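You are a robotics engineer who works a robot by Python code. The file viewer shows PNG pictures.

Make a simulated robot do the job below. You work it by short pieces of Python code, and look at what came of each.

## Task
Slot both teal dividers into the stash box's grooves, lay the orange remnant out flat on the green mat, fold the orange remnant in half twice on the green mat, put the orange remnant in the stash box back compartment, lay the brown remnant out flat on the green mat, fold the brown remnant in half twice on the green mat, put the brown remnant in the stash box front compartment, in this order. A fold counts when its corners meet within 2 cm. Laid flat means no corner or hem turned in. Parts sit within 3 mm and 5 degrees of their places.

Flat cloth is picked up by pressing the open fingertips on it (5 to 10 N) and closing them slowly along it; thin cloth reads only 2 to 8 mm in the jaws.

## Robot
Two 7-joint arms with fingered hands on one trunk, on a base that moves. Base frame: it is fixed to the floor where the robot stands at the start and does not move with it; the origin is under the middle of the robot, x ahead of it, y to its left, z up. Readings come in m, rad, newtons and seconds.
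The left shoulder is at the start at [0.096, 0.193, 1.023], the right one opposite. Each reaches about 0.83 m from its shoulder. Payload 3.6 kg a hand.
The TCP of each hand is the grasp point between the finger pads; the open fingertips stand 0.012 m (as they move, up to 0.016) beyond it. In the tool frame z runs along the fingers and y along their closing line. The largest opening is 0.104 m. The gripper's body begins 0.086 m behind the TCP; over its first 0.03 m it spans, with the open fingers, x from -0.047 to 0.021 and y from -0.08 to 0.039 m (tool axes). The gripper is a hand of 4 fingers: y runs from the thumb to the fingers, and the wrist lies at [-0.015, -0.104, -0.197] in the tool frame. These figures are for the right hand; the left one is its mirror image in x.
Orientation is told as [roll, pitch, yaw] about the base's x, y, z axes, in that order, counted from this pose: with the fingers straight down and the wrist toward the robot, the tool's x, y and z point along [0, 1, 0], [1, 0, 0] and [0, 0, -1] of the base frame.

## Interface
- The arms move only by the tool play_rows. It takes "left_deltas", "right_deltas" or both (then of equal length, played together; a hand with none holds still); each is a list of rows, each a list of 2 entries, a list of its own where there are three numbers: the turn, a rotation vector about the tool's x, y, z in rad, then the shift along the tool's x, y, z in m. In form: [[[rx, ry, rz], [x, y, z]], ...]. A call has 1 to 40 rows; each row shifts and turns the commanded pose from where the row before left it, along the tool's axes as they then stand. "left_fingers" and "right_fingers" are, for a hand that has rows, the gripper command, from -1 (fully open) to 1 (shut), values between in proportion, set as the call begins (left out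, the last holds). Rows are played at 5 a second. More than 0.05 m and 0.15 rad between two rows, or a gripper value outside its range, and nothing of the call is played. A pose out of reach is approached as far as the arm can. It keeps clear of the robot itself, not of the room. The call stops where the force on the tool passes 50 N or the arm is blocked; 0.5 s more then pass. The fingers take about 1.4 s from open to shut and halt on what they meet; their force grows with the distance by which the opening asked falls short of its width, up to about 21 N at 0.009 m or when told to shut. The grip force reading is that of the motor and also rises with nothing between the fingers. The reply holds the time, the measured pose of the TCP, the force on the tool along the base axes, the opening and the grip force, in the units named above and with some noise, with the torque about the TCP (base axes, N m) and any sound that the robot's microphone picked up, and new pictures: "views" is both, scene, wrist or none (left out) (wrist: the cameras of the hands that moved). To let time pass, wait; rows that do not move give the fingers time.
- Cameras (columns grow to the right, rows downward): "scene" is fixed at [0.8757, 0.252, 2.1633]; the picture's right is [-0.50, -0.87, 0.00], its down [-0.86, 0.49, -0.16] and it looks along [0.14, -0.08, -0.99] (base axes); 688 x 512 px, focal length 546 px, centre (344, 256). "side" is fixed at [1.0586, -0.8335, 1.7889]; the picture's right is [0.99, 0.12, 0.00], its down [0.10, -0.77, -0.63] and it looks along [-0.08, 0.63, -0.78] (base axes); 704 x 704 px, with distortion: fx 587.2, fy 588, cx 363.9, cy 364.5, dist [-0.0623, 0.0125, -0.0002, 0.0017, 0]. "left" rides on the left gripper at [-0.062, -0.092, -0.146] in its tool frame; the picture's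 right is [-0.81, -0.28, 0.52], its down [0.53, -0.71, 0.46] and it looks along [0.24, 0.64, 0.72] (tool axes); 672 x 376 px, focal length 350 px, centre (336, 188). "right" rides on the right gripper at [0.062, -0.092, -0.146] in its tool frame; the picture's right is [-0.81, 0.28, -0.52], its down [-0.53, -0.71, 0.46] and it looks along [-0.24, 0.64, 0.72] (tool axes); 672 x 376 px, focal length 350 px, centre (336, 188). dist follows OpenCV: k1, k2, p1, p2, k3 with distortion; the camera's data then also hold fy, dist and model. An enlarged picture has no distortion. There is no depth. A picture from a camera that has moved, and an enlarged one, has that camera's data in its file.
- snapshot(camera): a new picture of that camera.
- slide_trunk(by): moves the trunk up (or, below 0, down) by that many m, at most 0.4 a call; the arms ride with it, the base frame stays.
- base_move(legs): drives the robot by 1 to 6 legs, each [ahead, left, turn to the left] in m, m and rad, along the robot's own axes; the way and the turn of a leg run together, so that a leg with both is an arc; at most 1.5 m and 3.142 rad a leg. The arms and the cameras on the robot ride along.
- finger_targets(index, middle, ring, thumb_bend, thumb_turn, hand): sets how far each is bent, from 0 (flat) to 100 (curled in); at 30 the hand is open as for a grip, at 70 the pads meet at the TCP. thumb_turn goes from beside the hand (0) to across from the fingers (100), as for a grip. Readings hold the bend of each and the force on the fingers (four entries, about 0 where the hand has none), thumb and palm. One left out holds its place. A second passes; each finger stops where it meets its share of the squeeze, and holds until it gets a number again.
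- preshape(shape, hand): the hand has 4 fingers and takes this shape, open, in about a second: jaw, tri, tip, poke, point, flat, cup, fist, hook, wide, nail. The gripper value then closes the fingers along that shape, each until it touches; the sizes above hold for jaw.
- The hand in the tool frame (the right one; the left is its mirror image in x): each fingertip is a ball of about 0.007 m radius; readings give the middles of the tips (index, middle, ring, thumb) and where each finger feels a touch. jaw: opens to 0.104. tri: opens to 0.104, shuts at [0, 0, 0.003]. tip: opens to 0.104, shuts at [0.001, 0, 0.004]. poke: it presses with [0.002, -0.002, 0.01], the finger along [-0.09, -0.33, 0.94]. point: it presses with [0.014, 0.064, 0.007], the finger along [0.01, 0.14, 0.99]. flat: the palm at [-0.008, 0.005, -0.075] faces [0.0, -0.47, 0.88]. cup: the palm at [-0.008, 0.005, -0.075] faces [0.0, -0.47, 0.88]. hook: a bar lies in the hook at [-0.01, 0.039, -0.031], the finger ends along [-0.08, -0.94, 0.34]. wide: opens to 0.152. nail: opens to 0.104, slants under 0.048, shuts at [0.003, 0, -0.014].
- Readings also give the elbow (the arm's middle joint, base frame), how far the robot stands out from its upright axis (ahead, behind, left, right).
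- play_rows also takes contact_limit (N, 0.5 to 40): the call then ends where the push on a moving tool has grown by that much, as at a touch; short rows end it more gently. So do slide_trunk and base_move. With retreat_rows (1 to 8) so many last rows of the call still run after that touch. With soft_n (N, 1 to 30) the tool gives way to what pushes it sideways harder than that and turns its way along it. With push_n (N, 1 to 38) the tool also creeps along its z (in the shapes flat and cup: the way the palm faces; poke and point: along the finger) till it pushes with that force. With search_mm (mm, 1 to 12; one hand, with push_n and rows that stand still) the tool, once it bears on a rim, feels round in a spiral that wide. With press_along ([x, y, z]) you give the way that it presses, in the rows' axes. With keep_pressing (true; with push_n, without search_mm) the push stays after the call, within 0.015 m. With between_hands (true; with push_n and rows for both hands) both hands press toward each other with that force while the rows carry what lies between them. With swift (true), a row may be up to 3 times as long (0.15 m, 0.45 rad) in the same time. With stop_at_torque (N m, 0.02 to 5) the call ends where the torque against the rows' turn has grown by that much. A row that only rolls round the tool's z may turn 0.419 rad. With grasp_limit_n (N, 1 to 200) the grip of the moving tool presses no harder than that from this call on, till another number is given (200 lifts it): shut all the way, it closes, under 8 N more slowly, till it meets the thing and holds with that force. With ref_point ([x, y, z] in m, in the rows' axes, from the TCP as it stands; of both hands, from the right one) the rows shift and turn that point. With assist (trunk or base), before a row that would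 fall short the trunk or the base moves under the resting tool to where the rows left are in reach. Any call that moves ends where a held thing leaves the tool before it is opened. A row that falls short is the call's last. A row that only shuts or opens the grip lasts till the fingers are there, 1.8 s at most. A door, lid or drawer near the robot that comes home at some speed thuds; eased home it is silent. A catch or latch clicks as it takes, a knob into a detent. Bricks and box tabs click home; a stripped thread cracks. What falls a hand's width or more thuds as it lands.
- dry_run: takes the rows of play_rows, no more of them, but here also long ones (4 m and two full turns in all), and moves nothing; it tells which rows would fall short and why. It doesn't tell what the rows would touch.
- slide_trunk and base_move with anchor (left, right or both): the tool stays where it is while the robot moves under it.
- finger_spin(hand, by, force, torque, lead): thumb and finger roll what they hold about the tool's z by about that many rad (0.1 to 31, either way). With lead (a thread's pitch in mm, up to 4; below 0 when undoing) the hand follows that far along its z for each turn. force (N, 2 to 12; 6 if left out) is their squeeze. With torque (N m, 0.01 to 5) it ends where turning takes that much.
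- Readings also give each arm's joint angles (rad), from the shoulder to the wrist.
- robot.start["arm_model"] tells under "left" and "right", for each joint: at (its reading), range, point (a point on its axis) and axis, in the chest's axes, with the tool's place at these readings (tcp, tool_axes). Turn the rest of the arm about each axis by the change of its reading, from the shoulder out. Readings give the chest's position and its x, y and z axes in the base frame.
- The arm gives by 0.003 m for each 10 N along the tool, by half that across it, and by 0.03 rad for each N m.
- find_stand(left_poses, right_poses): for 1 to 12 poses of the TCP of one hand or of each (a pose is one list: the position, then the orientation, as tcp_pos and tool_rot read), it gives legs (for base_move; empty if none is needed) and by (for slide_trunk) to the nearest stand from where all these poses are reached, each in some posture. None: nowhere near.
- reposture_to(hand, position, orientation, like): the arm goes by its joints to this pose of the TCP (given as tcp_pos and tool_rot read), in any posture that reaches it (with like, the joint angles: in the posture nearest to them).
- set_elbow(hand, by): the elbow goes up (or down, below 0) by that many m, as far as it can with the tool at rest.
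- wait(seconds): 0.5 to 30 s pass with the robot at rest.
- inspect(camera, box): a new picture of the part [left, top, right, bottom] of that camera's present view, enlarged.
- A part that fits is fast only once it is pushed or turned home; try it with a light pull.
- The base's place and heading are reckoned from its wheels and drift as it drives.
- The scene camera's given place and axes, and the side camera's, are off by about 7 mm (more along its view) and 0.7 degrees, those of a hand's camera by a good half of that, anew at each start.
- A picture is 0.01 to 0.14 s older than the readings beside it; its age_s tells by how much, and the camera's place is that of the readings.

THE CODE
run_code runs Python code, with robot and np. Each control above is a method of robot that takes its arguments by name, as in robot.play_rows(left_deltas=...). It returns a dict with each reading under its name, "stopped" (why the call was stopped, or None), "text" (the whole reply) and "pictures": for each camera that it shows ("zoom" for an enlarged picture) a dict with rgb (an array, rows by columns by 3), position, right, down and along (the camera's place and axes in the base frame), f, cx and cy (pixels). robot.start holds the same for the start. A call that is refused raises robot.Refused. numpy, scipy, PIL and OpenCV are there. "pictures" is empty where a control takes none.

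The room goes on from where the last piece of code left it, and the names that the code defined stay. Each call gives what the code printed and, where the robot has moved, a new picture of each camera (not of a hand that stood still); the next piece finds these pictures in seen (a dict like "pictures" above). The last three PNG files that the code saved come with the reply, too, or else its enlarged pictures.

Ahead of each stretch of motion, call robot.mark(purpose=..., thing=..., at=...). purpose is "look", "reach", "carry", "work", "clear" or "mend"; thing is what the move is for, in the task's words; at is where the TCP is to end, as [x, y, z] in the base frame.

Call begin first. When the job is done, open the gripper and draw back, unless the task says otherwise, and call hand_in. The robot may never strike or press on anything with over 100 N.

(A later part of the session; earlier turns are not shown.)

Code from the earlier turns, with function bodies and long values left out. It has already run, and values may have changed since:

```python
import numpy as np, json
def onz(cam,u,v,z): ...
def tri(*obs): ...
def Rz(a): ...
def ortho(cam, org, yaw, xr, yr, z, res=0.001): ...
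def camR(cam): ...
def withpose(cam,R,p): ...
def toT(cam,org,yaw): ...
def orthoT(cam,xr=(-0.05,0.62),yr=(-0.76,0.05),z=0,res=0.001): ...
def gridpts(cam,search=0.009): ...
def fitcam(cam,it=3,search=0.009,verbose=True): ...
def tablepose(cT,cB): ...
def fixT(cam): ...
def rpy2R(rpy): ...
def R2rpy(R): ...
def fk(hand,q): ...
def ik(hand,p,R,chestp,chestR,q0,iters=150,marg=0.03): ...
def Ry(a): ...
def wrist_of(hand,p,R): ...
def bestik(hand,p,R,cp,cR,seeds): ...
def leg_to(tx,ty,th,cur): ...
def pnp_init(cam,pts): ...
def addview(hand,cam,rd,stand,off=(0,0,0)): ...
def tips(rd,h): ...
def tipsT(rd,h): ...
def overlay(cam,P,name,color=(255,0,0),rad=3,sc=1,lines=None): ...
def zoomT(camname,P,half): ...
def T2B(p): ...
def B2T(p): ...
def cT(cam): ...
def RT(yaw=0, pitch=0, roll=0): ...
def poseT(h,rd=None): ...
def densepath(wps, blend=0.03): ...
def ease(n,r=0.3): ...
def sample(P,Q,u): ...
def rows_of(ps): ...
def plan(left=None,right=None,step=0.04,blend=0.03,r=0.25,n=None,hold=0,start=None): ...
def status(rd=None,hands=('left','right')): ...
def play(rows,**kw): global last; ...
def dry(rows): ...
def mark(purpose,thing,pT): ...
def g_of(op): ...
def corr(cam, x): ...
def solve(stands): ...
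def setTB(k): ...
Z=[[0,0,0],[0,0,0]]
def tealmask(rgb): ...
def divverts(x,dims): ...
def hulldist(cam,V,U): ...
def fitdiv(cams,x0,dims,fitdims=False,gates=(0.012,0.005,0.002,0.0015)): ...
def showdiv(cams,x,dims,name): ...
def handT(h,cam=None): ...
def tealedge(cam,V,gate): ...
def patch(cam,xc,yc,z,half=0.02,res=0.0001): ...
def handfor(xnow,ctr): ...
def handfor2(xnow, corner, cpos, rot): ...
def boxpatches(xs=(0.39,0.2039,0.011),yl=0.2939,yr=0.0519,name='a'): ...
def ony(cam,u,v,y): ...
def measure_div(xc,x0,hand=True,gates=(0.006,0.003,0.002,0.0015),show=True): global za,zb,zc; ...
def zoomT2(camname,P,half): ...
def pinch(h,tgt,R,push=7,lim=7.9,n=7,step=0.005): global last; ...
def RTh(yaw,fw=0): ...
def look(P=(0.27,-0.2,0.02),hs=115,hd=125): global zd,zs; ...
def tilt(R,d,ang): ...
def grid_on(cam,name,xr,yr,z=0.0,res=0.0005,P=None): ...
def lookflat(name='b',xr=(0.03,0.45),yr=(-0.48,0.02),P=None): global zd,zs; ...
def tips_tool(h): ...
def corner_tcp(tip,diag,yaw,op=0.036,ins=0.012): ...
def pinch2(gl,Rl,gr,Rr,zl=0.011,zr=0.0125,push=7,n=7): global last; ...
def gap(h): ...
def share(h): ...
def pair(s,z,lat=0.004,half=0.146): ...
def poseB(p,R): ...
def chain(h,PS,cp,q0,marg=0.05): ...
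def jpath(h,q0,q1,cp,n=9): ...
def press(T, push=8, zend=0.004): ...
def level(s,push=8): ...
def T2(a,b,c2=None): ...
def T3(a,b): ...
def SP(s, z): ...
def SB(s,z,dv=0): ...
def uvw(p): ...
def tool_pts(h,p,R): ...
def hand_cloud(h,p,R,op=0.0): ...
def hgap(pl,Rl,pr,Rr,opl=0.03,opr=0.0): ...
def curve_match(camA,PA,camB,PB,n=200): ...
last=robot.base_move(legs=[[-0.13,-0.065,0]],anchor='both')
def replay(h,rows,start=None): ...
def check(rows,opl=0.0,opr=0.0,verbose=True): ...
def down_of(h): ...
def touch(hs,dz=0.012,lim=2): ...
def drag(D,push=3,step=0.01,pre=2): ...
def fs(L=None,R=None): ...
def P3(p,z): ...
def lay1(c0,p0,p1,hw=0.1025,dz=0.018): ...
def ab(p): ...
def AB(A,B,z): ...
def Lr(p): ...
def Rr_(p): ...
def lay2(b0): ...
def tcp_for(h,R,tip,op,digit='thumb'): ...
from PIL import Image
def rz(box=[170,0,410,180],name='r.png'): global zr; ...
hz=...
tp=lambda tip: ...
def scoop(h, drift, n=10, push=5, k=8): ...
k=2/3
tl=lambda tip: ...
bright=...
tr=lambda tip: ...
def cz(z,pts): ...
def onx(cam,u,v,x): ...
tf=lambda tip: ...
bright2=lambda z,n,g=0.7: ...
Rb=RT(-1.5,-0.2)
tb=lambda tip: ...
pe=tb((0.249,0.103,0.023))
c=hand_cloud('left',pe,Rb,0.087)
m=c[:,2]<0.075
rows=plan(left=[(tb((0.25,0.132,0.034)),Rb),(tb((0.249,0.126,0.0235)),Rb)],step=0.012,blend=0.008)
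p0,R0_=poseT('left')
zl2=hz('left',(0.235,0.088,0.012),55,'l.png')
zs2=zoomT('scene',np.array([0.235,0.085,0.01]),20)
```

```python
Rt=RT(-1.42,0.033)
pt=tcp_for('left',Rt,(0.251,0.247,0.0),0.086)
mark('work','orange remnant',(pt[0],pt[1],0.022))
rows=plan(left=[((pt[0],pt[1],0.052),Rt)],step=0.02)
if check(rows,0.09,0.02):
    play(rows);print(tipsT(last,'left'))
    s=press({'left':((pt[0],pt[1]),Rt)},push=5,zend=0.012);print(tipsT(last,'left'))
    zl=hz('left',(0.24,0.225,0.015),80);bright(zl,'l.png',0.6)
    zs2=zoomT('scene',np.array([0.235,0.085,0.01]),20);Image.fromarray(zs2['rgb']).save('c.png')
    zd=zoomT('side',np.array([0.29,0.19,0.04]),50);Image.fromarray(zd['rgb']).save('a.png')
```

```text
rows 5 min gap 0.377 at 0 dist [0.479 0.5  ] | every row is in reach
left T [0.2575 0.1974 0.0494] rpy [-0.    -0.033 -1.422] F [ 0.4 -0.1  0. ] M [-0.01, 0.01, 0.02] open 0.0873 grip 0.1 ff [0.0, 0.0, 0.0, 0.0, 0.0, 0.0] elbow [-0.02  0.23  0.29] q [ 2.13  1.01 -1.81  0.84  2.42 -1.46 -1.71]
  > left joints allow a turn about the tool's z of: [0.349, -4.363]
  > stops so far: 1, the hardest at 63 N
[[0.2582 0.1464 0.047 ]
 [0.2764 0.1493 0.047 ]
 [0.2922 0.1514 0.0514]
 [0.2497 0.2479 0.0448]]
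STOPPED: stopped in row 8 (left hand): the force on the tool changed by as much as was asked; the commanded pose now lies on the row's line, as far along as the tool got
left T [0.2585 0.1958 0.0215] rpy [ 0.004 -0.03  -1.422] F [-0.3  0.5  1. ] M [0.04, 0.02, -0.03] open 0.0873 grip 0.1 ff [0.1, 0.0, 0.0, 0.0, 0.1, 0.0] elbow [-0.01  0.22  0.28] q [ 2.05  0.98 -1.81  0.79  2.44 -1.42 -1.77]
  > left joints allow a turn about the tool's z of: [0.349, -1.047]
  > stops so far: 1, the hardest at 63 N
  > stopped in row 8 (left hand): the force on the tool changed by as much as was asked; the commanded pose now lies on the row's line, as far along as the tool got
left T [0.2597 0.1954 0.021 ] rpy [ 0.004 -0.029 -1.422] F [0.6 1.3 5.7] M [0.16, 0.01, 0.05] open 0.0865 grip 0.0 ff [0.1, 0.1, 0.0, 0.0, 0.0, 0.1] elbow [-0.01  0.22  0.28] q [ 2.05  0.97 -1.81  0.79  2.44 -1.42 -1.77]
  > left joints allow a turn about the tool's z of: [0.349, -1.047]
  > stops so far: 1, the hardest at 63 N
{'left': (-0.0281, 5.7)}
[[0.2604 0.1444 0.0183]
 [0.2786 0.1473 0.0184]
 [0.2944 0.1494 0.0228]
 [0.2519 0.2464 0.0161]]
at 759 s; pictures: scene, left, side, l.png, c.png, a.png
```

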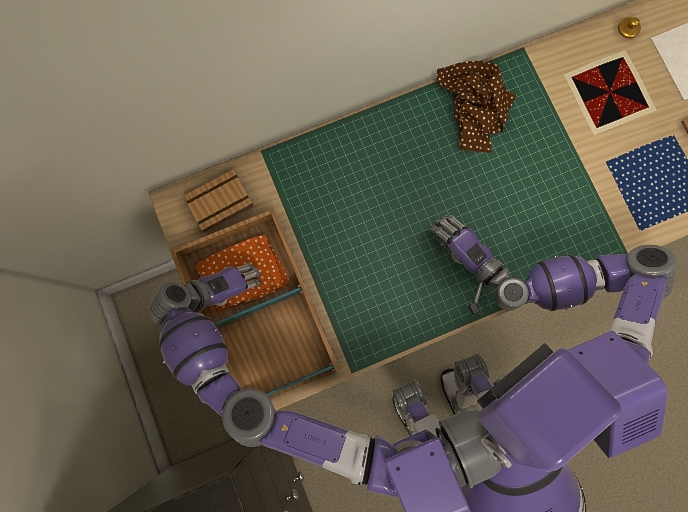

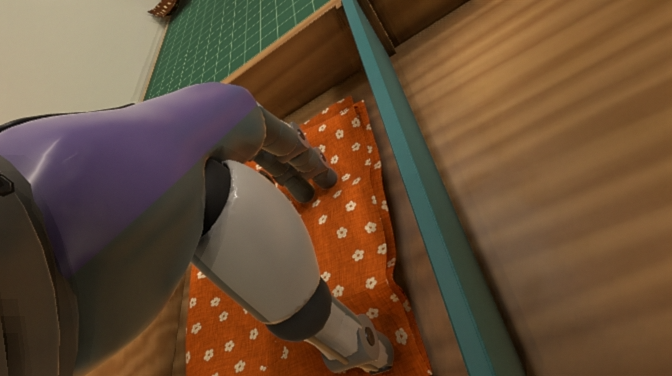

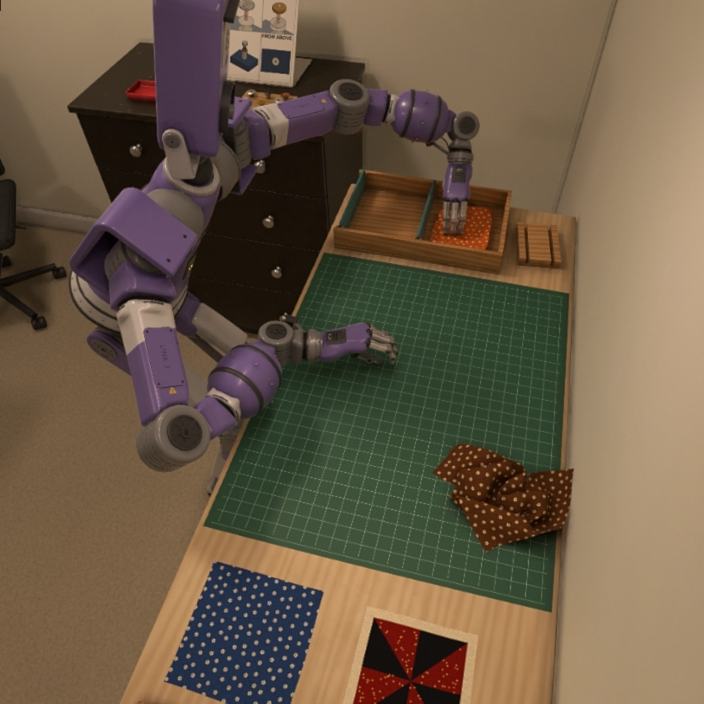

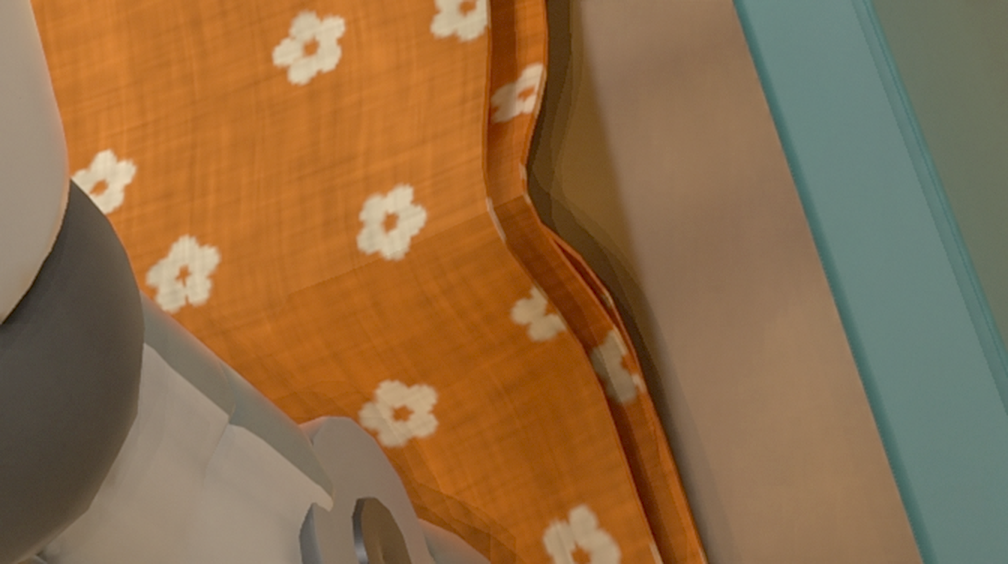

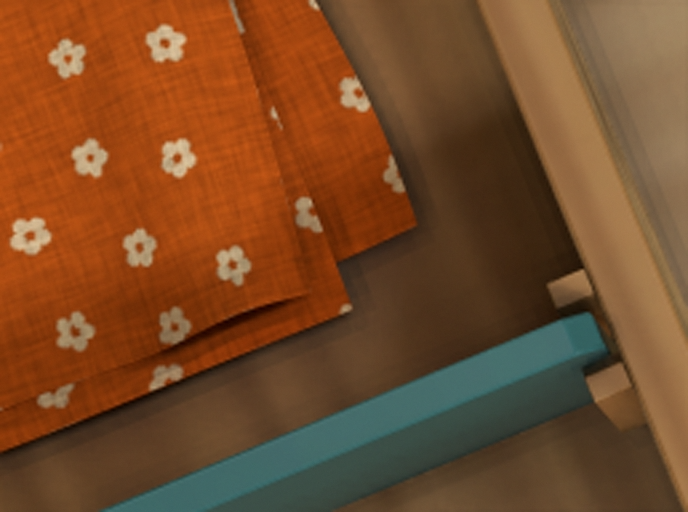

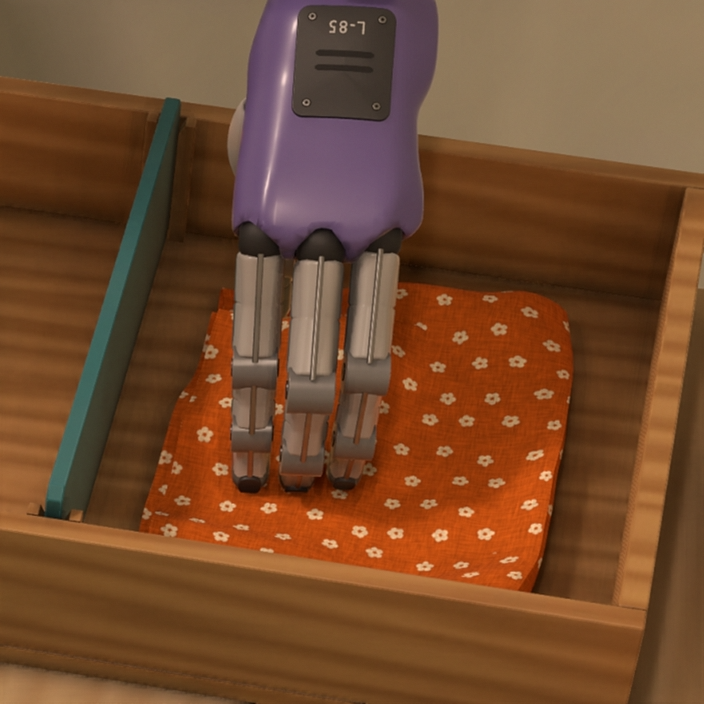

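```python
play({'left_deltas':[[[-0.006,0,0],[0,0.002,0]],[[0,0,0],[0,0.002,0]],Z,Z]},push_n=5,left_fingers=-1)
print(share('left'));print(tipsT(last,'left'))
zl=hz('left',(0.24,0.215,0.015),90);bright(zl,'l.png',0.6)
zs2=zoomT('scene',np.array([0.235,0.085,0.01]),20);Image.fromarray(zs2['rgb']).save('c.png')
```

```text
left T [0.2602 0.1911 0.0196] rpy [ 0.001 -0.036 -1.422] F [0.8 0.4 3.4] M [0.04, -0.01, 0.0] open 0.0949 grip 0.0 ff [0.1, 0.0, 0.0, 0.0, 0.1, 0.1] elbow [-0.01  0.22  0.28] q [ 2.04  0.97 -1.8   0.79  2.44 -1.42 -1.76]
  > left joints allow a turn about the tool's z of: [0.349, -1.047]
  > stops so far: 1, the hardest at 63 N
(-0.0117, 3.4)
[[0.2621 0.1333 0.0189]
 [0.2802 0.1325 0.0191]
 [0.2968 0.1355 0.0223]
 [0.2516 0.2522 0.0169]]
at 762 s; pictures: scene, left, side, l.png, c.png
```

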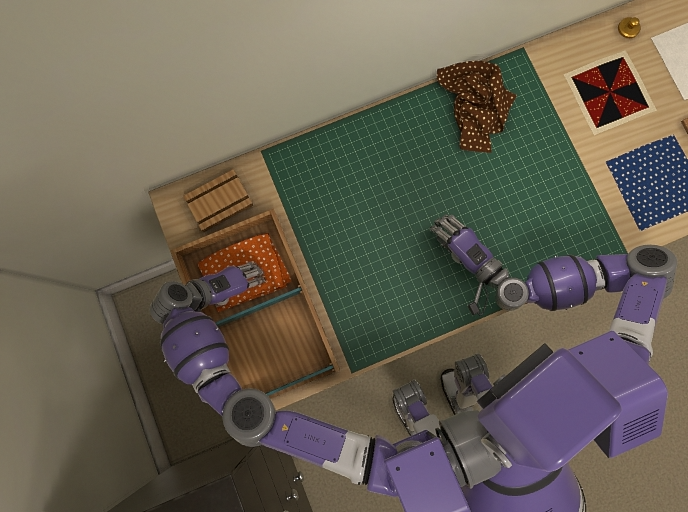

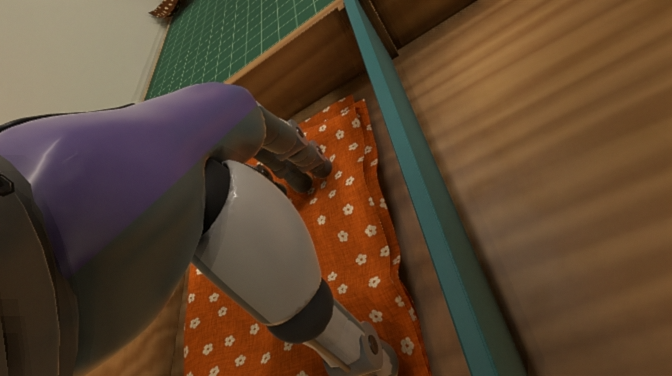

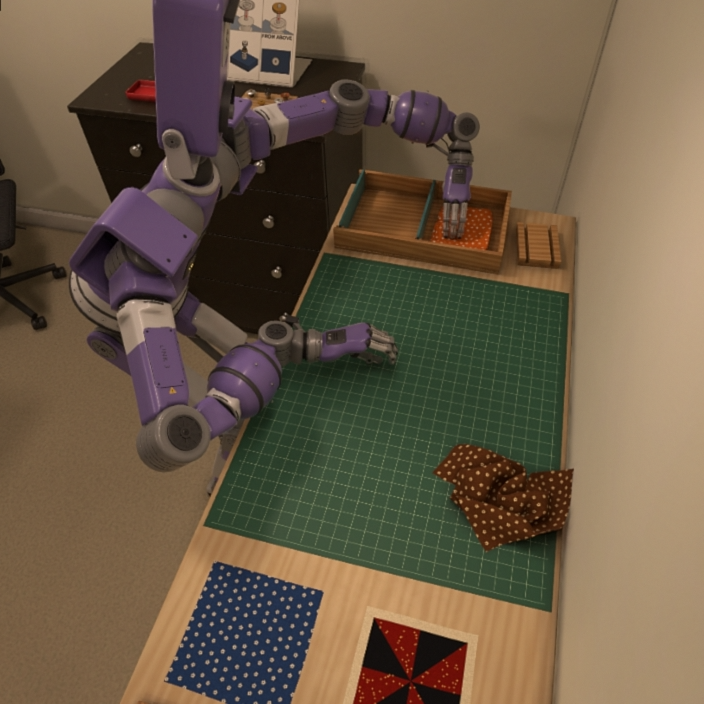

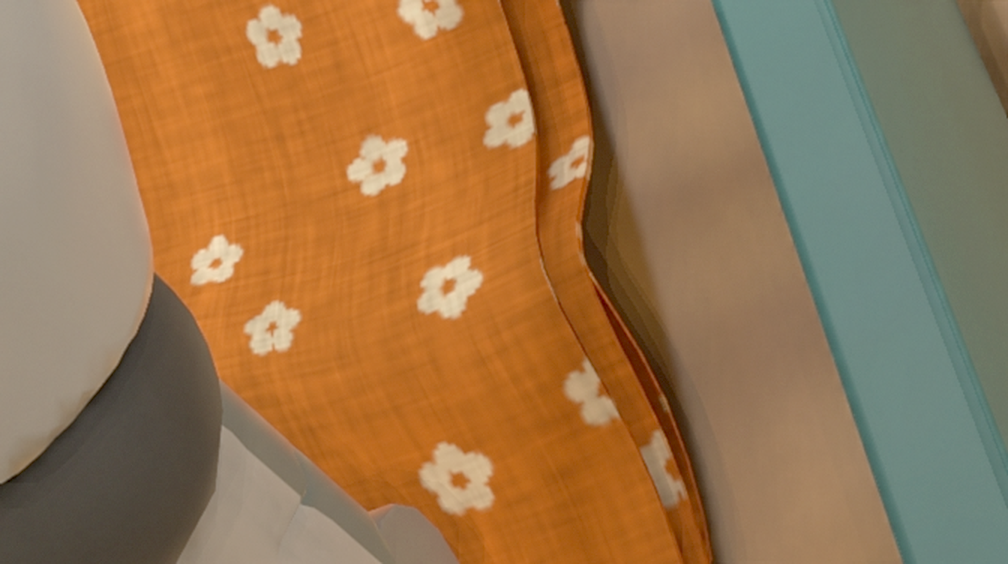

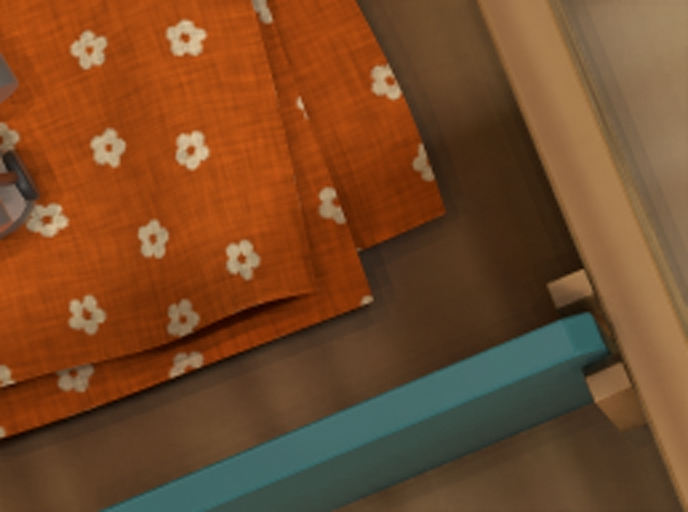

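```python
p0,R0_=poseT('left')
mark('mend','orange remnant',p0+[0,0.01,0.04])
play(plan(left=[(p0+[0,0,0.02],R0_),(p0+[0,0.012,0.042],RT(-1.45,0.05))],step=0.015,blend=0.006));print(tipsT(last,'left'))
zl=hz('left',(0.24,0.225,0.015),80);bright(zl,'l.png',0.6)
zs2=zoomT('scene',np.array([0.235,0.085,0.01]),20);Image.fromarray(zs2['rgb']).save('c.png')
zd=zoomT('side',np.array([0.29,0.19,0.04]),50);Image.fromarray(zd['rgb']).save('a.png')
```

```text
left T [0.2596 0.2028 0.0607] rpy [-0.003 -0.056 -1.452] F [-0.3 -0.4  0.6] M [0.05, 0.01, -0.01] open 0.1009 grip 0.0 ff [0.1, 0.1, 0.1, 0.0, 0.0, 0.0] elbow [-0.01  0.22  0.29] q [ 2.1   0.96 -1.76  0.71  2.42 -1.55 -1.77]
  > left joints allow a turn about the tool's z of: [0.175, -4.363]
  > stops so far: 1, the hardest at 63 N
[[0.2609 0.1443 0.0613]
 [0.2774 0.1455 0.0608]
 [0.2945 0.1461 0.0645]
 [0.2516 0.2619 0.0555]]
at 764 s; pictures: scene, left, side, l.png, c.png, a.png
```

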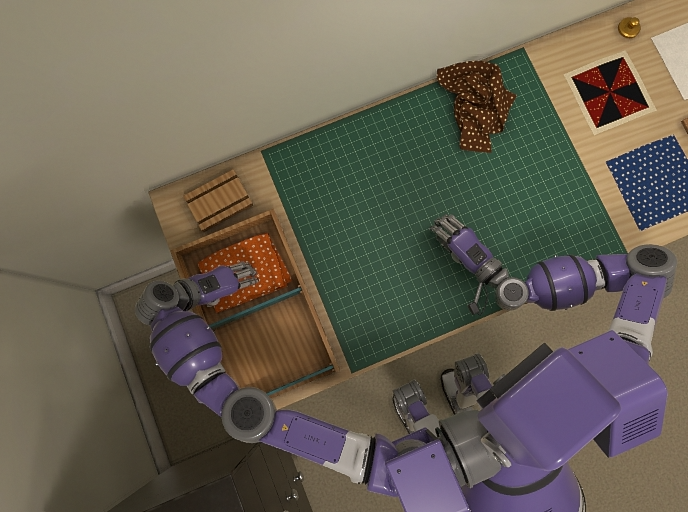

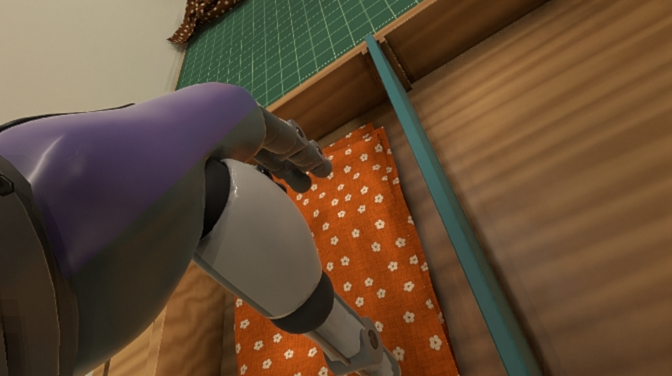

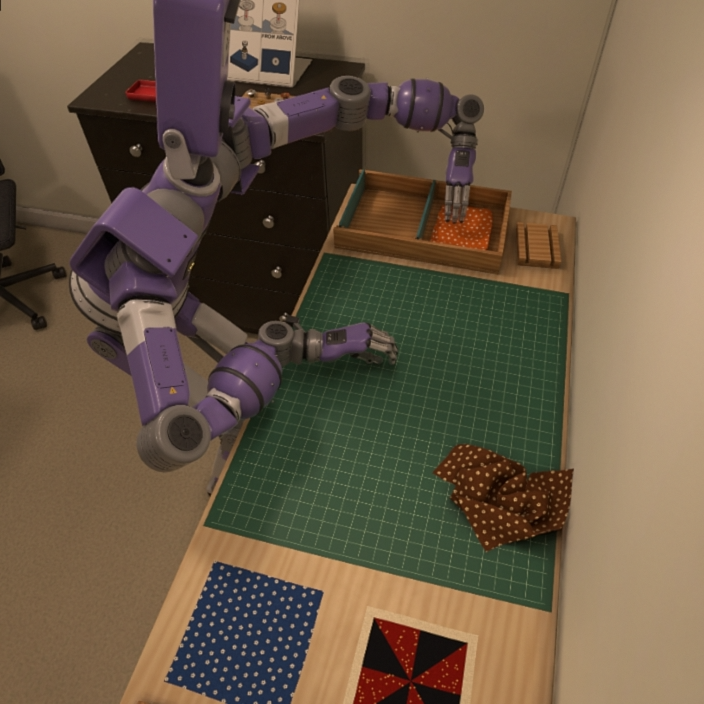

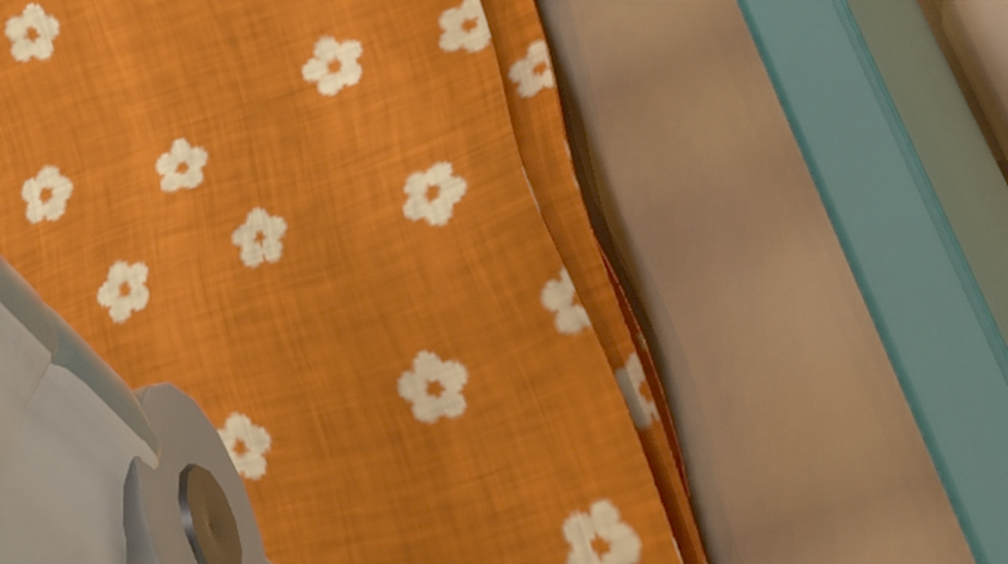

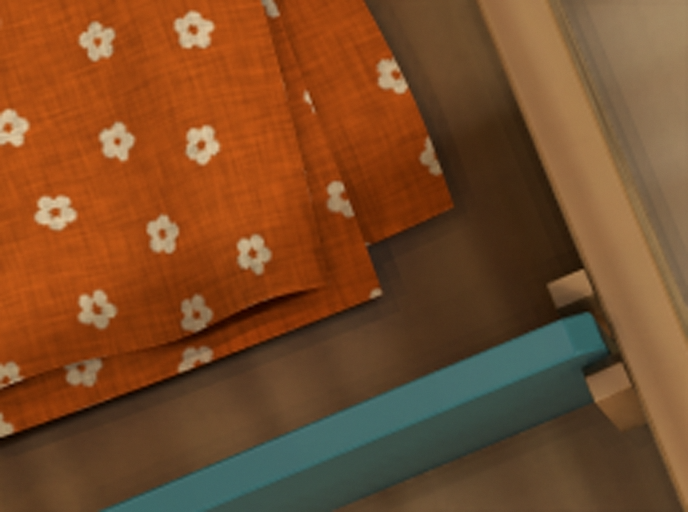

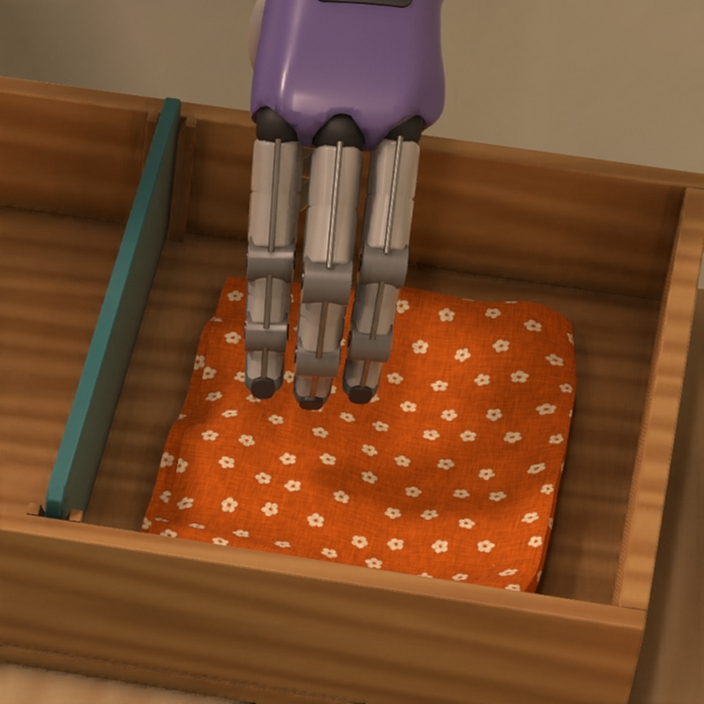

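```python
P={n:onz(zs2,u,v,z) for n,(u,v,z) in dict(OL=(324,287,0.011),IL=(382,293,0.0097),IR=(454,207,0.008),ILhem=(100,400,0.01),OLhem=(100,358,0.012),IRhem=(367,246,0.008)).items()};print(P)
mark('mend','orange remnant',(0.2305,0.108,0.02))
last=robot.preshape(shape='poke',hand='left');status(hands=['left'])
p0,R0_=poseT('left');tl_=(tipsT(last,'left')-p0)@R0_;print(np.round(tl_,4))
zd=zoomT('side',np.array([0.27,0.19,0.08]),50);Image.fromarray(zd['rgb']).save('a.png')
```

```text
{'OL': array([0.2324, 0.0894, 0.011 ]), 'IL': array([0.2284, 0.0817, 0.0097]), 'IR': array([0.2366, 0.0669, 0.008 ]), 'ILhem': array([0.2296, 0.127 , 0.01  ]), 'OLhem': array([0.2353, 0.1245, 0.012 ]), 'IRhem': array([0.2361, 0.0813, 0.008 ])}
left T [0.2607 0.2034 0.0604] rpy [-0.002 -0.053 -1.447] F [-0.   0.3 -0.4] M [-0.02, 0.0, 0.01] open 0.0001 grip 0.2 ff [0.0, 0.0, 0.0, 0.1, 0.0, 0.0] elbow [-0.01  0.22  0.29] q [ 2.1   0.96 -1.76  0.71  2.42 -1.55 -1.77]
  > stops so far: 1, the hardest at 63 N
[[-0.0015  0.0031  0.0036]
 [ 0.0092 -0.0037 -0.0439]
 [ 0.0247 -0.007  -0.0496]
 [-0.013  -0.0004 -0.0367]]
at 766 s; pictures: scene, left, side, a.png
```

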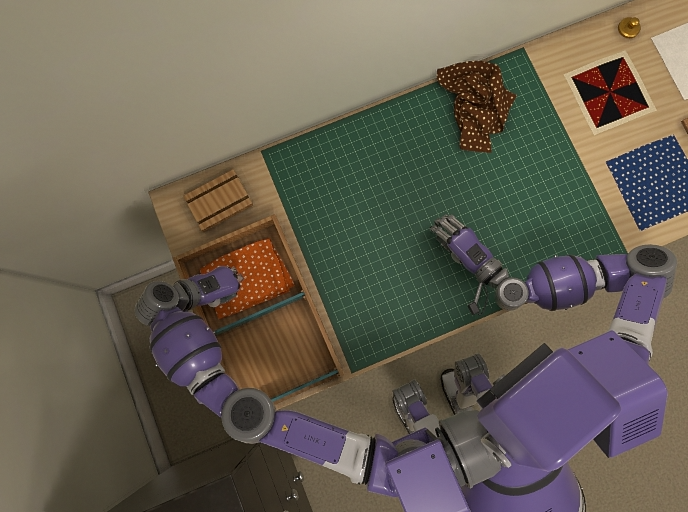

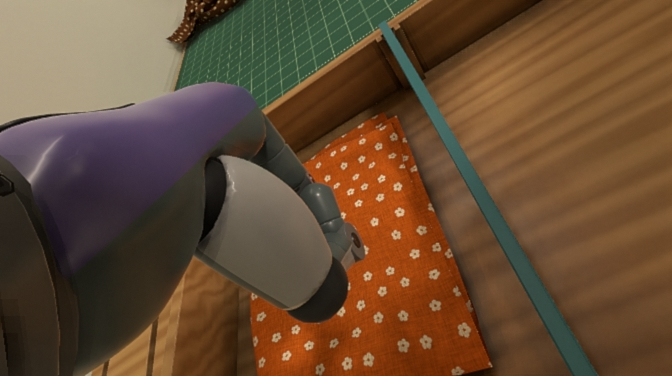

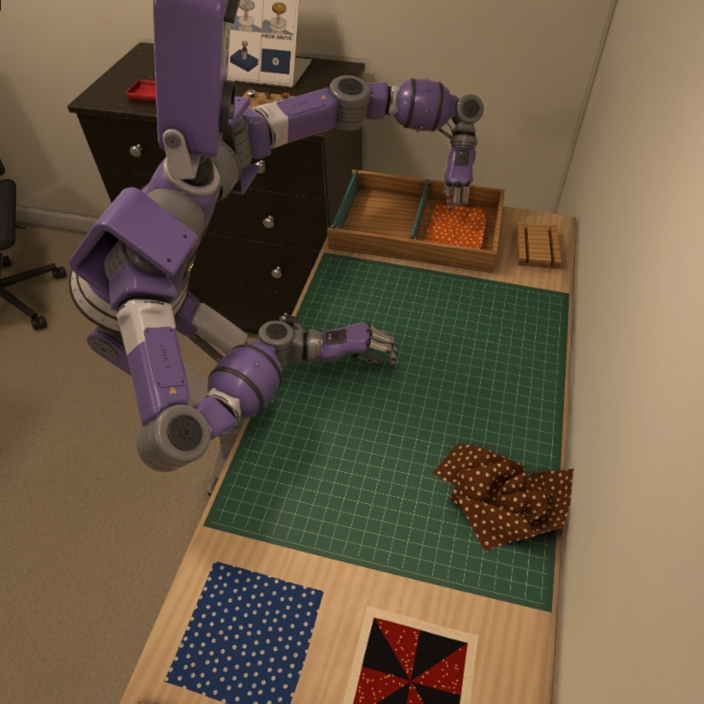

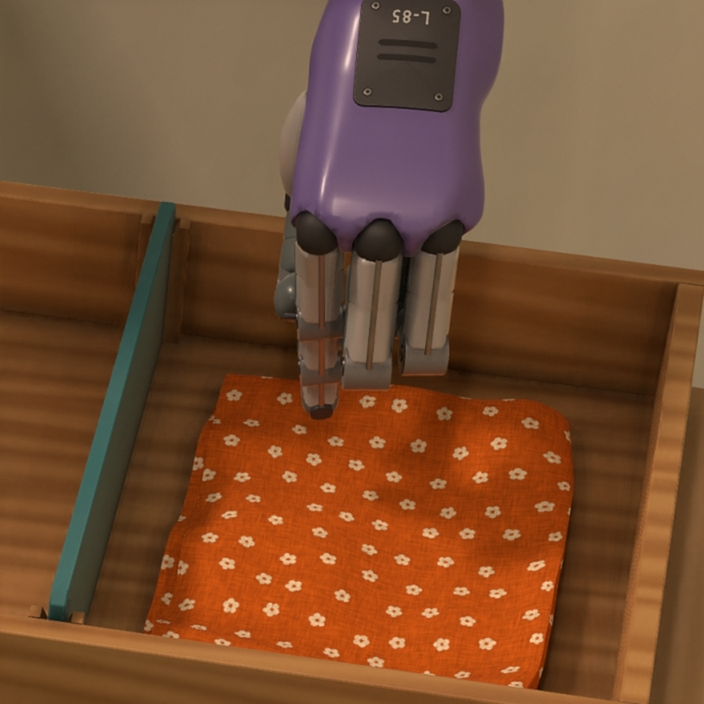

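```python
print(last['text'][:1500])
zs=zoomT('scene',np.array([0.2,0.17,0.03]),125);bright2(zs,'b.png',0.85)
zd=zoomT('side',np.array([0.2,0.17,0.03]),105);bright2(zd,'a.png',0.85)
zl=handT('left');Image.fromarray(zl['rgb']).resize((1344,752),Image.LANCZOS).save('l.png')
```

```text
t: 766.0
left_tcp_pos: [1.1168, 0.4179, 0.8807]
left_tool_rot: [-0.002, -0.053, -1.575]
left_force: [0.0, 0.3, -0.4]
left_moment: [-0.02, 0.0, 0.01]
left_opening: 0.0001
left_gripper_force: 0.2
left_shape: poke
left_bend: [70.0, 91.0, 91.0, 100.0, 91.0]
left_finger forces: [0.0, 0.0, 0.0, 0.1, 0.0, 0.0]
left_fingertips: [[-0.0015, 0.0031, 0.0036], [0.0092, -0.0037, -0.0438], [0.0247, -0.007, -0.0495], [-0.013, -0.0004, -0.0366]]
left_joint angles: [2.098, 0.962, -1.765, 0.714, 2.416, -1.548, -1.772]
left_elbow: [0.8511, 0.4645, 1.1093]
right_tcp_pos: [0.9968, -0.0736, 0.8602]
right_tool_rot: [0.007, -0.781, 0.171]
right_force: [0.1, 0.9, -0.6]
right_moment: [0.01, 0.02, -0.04]
right_opening: 0.0212
right_gripper_force: 0.1
right_shape: jaw
right_bend: [63.0, 63.0, 62.0, 62.0, 100.0]
right_finger forces: [0.1, 0.0, 0.0, 0.0, 0.0, 0.0]
right_fingertips: [[0.0054, 0.017, 0.0037], [-0.0107, 0.0172, 0.0031], [-0.027, 0.018, 0.0], [-0.0004, -0.0179, 0.0035]]
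right_joint angles: [1.363, 0.991, -1.548, 2.339, -0.637, -1.084, 1.658]
right_elbow: [0.6869, -0.3876, 0.9875]
trunk travel left (down, up): [-0.352, 0.184]
robot x, y, heading: [0.5192, 0.073, -0.123]
stands out: [0.599, 0.273, 0.604, 0.5]
chest position: [0.5823, 0.0647, 1.131]
chest axes: [[0.8462, -0.1057, -0.5222], [0.124, 0.9923, 0.0], [0.5182, -0.0647, 0.8528]]
stops so far: 1, the hardest at 63 N
at 766 s; pictures: b.png, a.png, l.png
```

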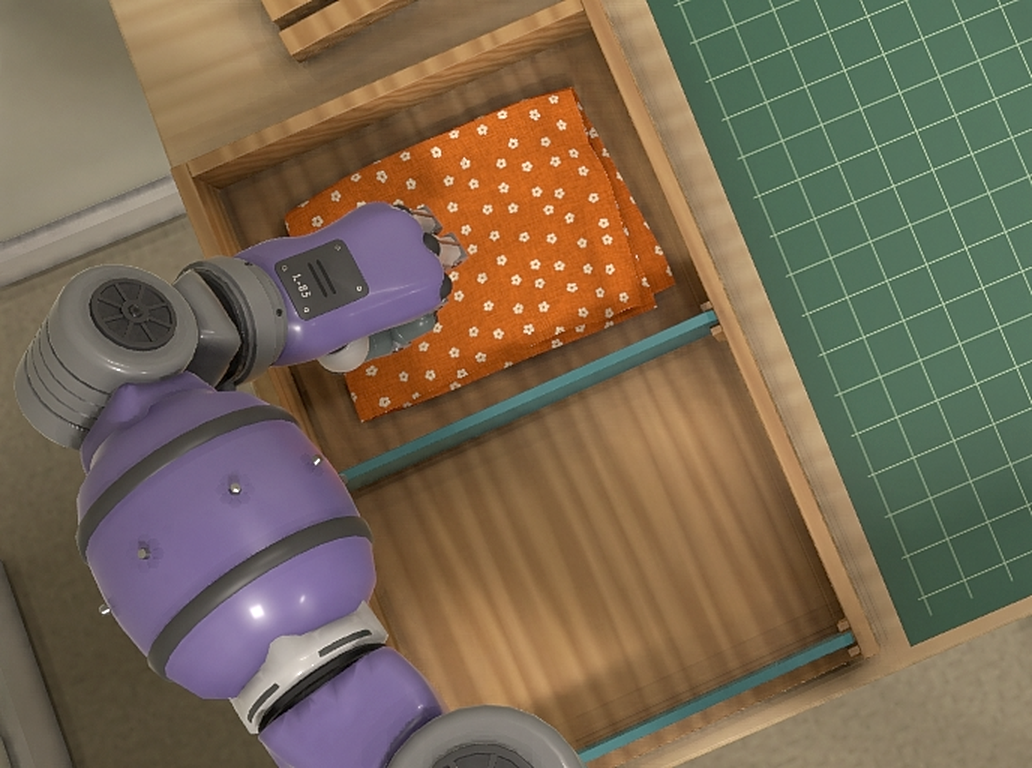

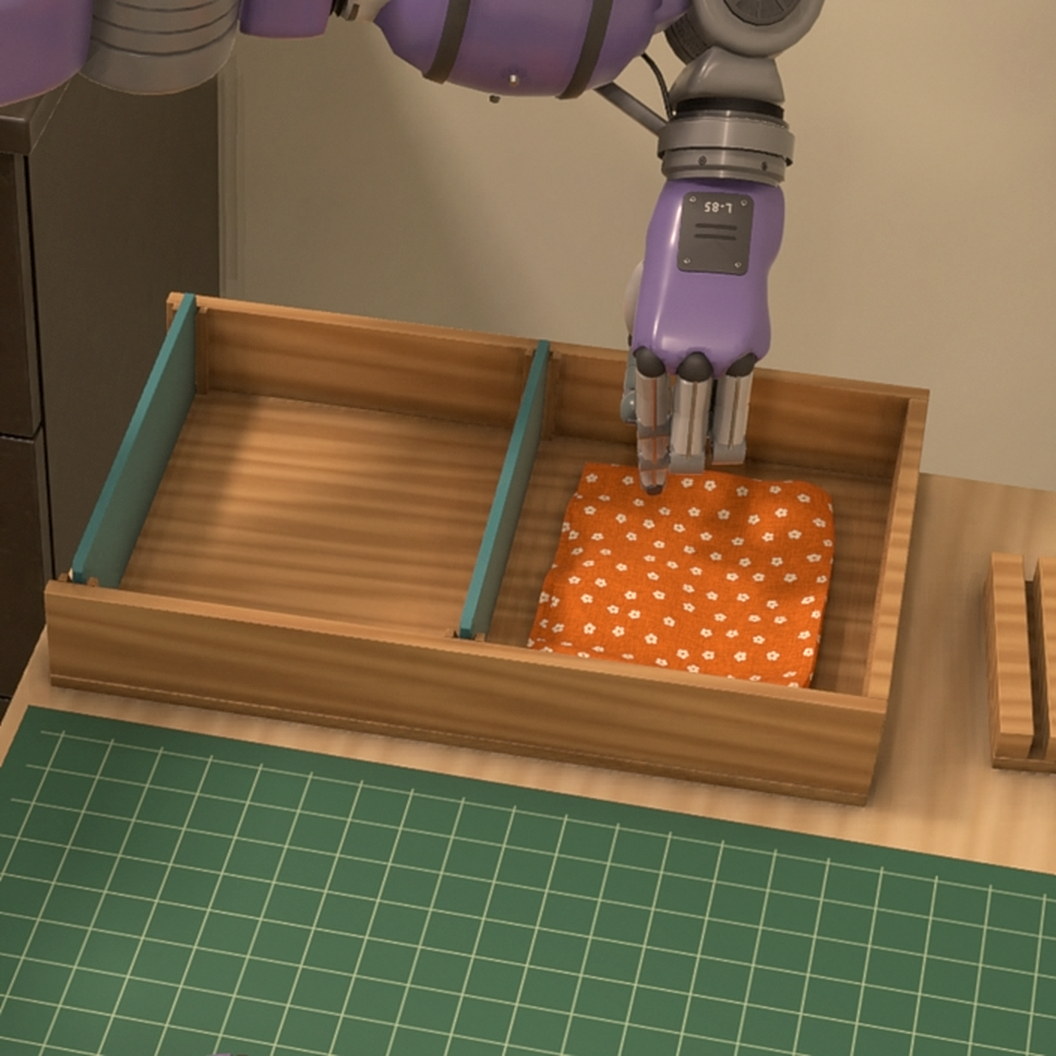

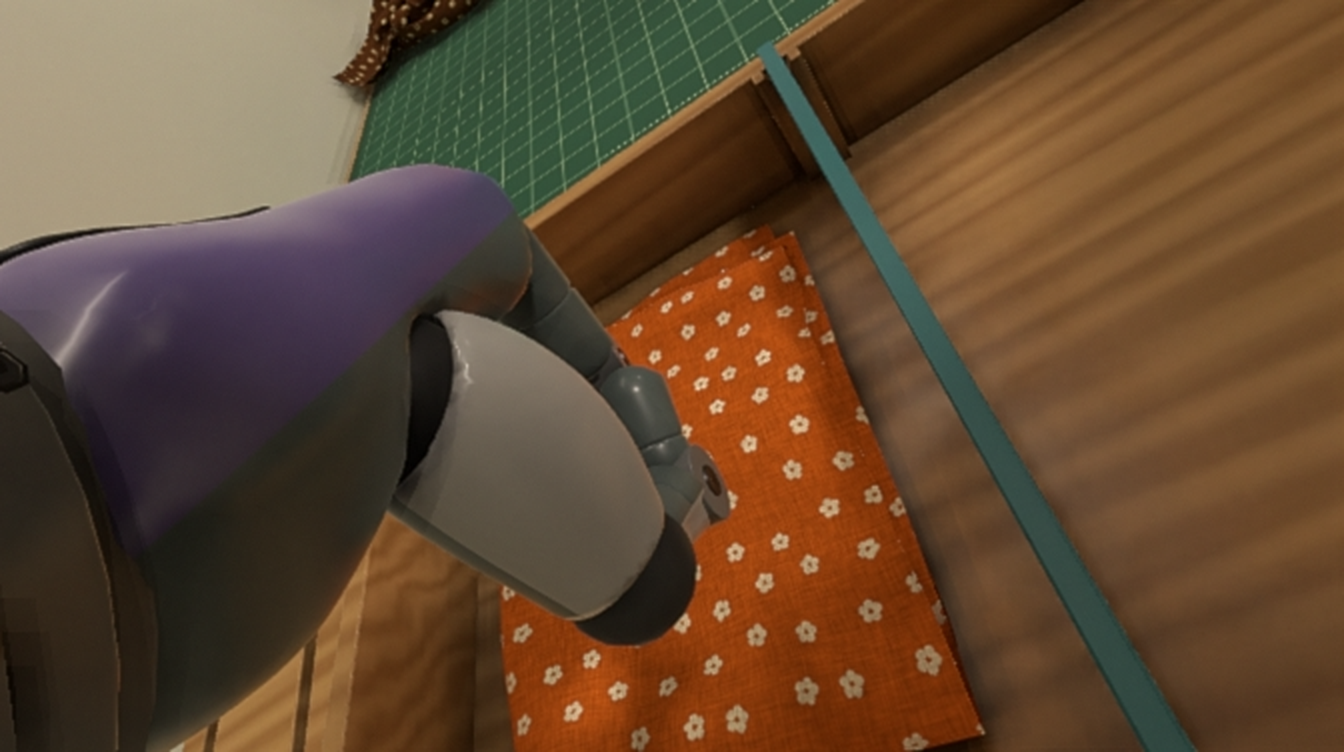

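```python
for nm,uv in dict(NR=(46,585),FR=(886,703),FL=(929,390),NL=(168,293)).items(): print(nm,onz(zd,uv[0]/1.5,uv[1]/1.5,0.06))
for nm,uv in dict(NR=(878,655),FL=(171,168)).items(): print('scene',nm,onz(zs,uv[0]/1.5,uv[1]/1.5,0.06))
print('div1 R',tri((zd,467/1.5,630/1.5),(zs,714/1.5,316/1.5)),'div0 R',tri((zd,79/1.5,571/1.5),(zs,851/1.5,637/1.5)))
print('div L ends',onz(zd,543/1.5,342/1.5,0.07),onz(zd,189/1.5,296/1.5,0.07))
zs2=zoomT('scene',np.array([0.22,0.088,0.01]),20);Image.fromarray(zs2['rgb']).save('c.png')
zl2=hz('left',(0.218,0.092,0.012),55,'l.png');bright(zl2,'l.png',0.6)
```

```text
NR [-0.0165  0.0392  0.06  ]
FR [0.3927 0.0498 0.06  ]
FL [0.3874 0.3029 0.06  ]
NL [-0.0227  0.2941  0.06  ]
scene NR [-0.0167  0.0359  0.06  ]
scene FL [0.388  0.3032 0.06  ]
div1 R (array([0.1911, 0.0494, 0.0644]), [0.0005, 0.0005]) div0 R (array([-0.0015,  0.0457,  0.0663]), [0.0003, 0.0003])
div L ends [0.1855 0.2826 0.07  ] [-0.0068  0.2792  0.07  ]
at 766 s; pictures: c.png, l.png
```

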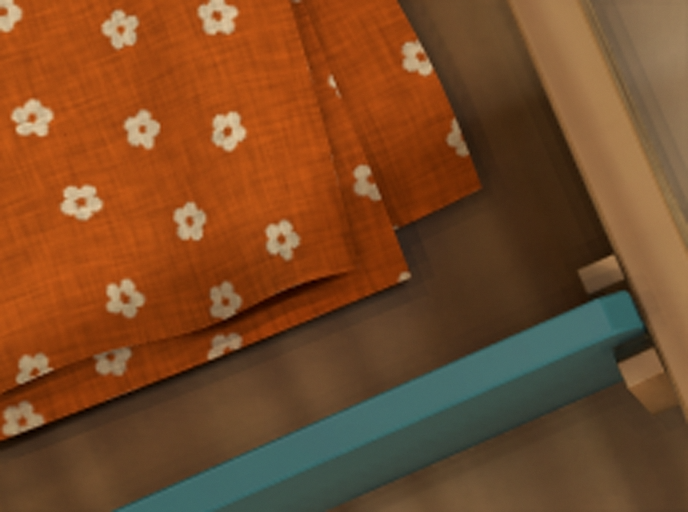

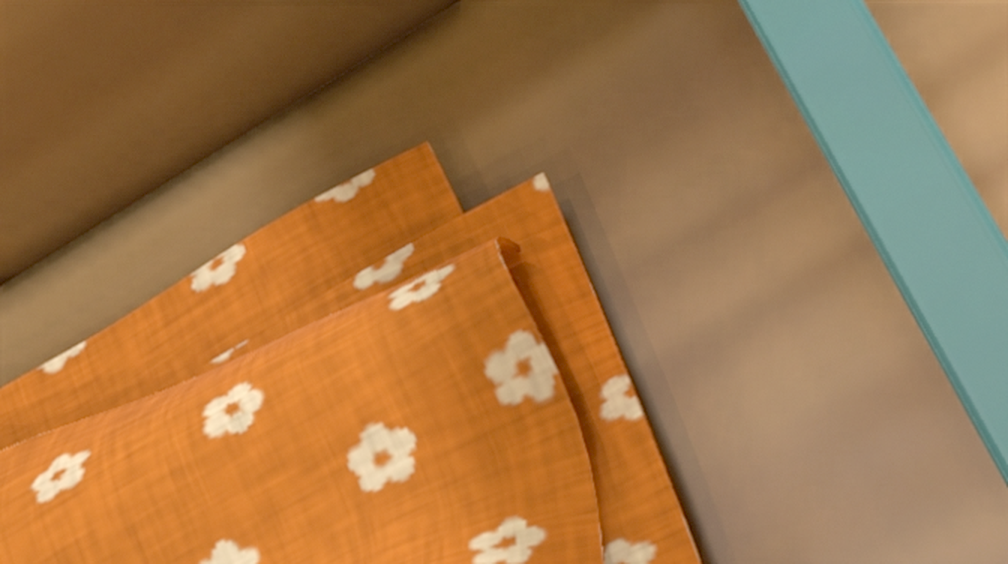

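```python
Q={}
for nm,a,b in[('OL',(521,250),(353,271)),('IL',(546,172),(411,277)),('IR',(428,142),(483,187)),('cross',(463,212),(397,229)),('ILhemfl',(640,405),(228,354))]:
    Q[nm]=tri((zl2,a[0]*k,a[1]*k),(zs2,*b));print(nm,Q[nm])
Rp=RT(-1.57,0.3,0.0)
for rl in (0.12,-0.12): print(rl,np.round(RT(-1.57,0.3,rl)@np.array([0,0,-0.1]),3))
```

```text
OL (array([0.2174, 0.0875, 0.0109]), [0.0011, 0.0011])
IL (array([0.2132, 0.0798, 0.0105]), [0.0012, 0.0012])
IR (array([0.2221, 0.0648, 0.0076]), [0.0011, 0.0011])
cross (array([0.2209, 0.0791, 0.0105]), [0.0011, 0.0011])
ILhemfl (array([0.2132, 0.1097, 0.0099]), [0.001, 0.001])
0.12 [-0.012  0.029  0.095]
-0.12 [0.012 0.029 0.095]
at 766 s; pictures: none, as the robot has not moved
```

```python
Rp=RT(-1.57,0.3,-0.15);loc=np.array([-0.0015,0.0031,0.0036])
tk=lambda tip: np.array(tip)-Rp@loc
mark('mend','orange remnant',tk((0.2152,0.108,0.016)))
rows=plan(left=[(tk((0.235,0.13,0.06)),Rp),(tk((0.222,0.11,0.045)),Rp)],step=0.03,blend=0.01)
if check(rows,0,0.02):
    play(rows)
    play(plan(left=[(tk((0.2152,0.108,0.024)),Rp)],step=0.006,r=0),contact_limit=2);print(tipsT(last,'left'))
    zl2=hz('left',(0.218,0.092,0.012),70,'l.png');bright(zl2,'l.png',0.6)
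    zd=zoomT('side',np.array([0.22,0.11,0.05]),35);bright2(zd,'a.png',0.8)
    zs2=zoomT('scene',np.array([0.22,0.088,0.01]),20);Image.fromarray(zs2['rgb']).save('c.png')
```

```text
rows 6 min gap 0.362 at 5 dist [0.415 0.498] | every row is in reach
left T [0.222  0.1137 0.0467] rpy [-0.149 -0.295 -1.569] F [-0.2  0.2 -0.7] M [0.0, 0.04, 0.03] open 0.0001 grip 0.1 ff [0.0, 0.1, 0.0, 0.0, 0.0, 0.0] elbow [-0.01  0.22  0.26] q [ 1.96  0.96 -1.66  0.89  2.56 -1.62 -1.71]
  > left joints allow a turn about the tool's z of: [0.524, -4.538]
  > stops so far: 1, the hardest at 63 N
left T [0.2179 0.1135 0.0262] rpy [-0.154 -0.306 -1.567] F [-0.4 -0.3 -1.1] M [0.01, 0.01, 0.01] open 0.0001 grip 0.1 ff [0.1, 0.1, 0.1, 0.0, 0.0, 0.0] elbow [-0.02  0.22  0.25] q [ 1.9   0.96 -1.64  0.88  2.56 -1.6  -1.75]
  > left joints allow a turn about the tool's z of: [0.524, -4.712]
  > stops so far: 1, the hardest at 63 N
[[0.215  0.1126 0.0232]
 [0.2344 0.1306 0.0678]
 [0.2509 0.1353 0.0729]
 [0.2183 0.129  0.0647]]
at 769 s; pictures: scene, left, side, l.png, a.png, c.png
```

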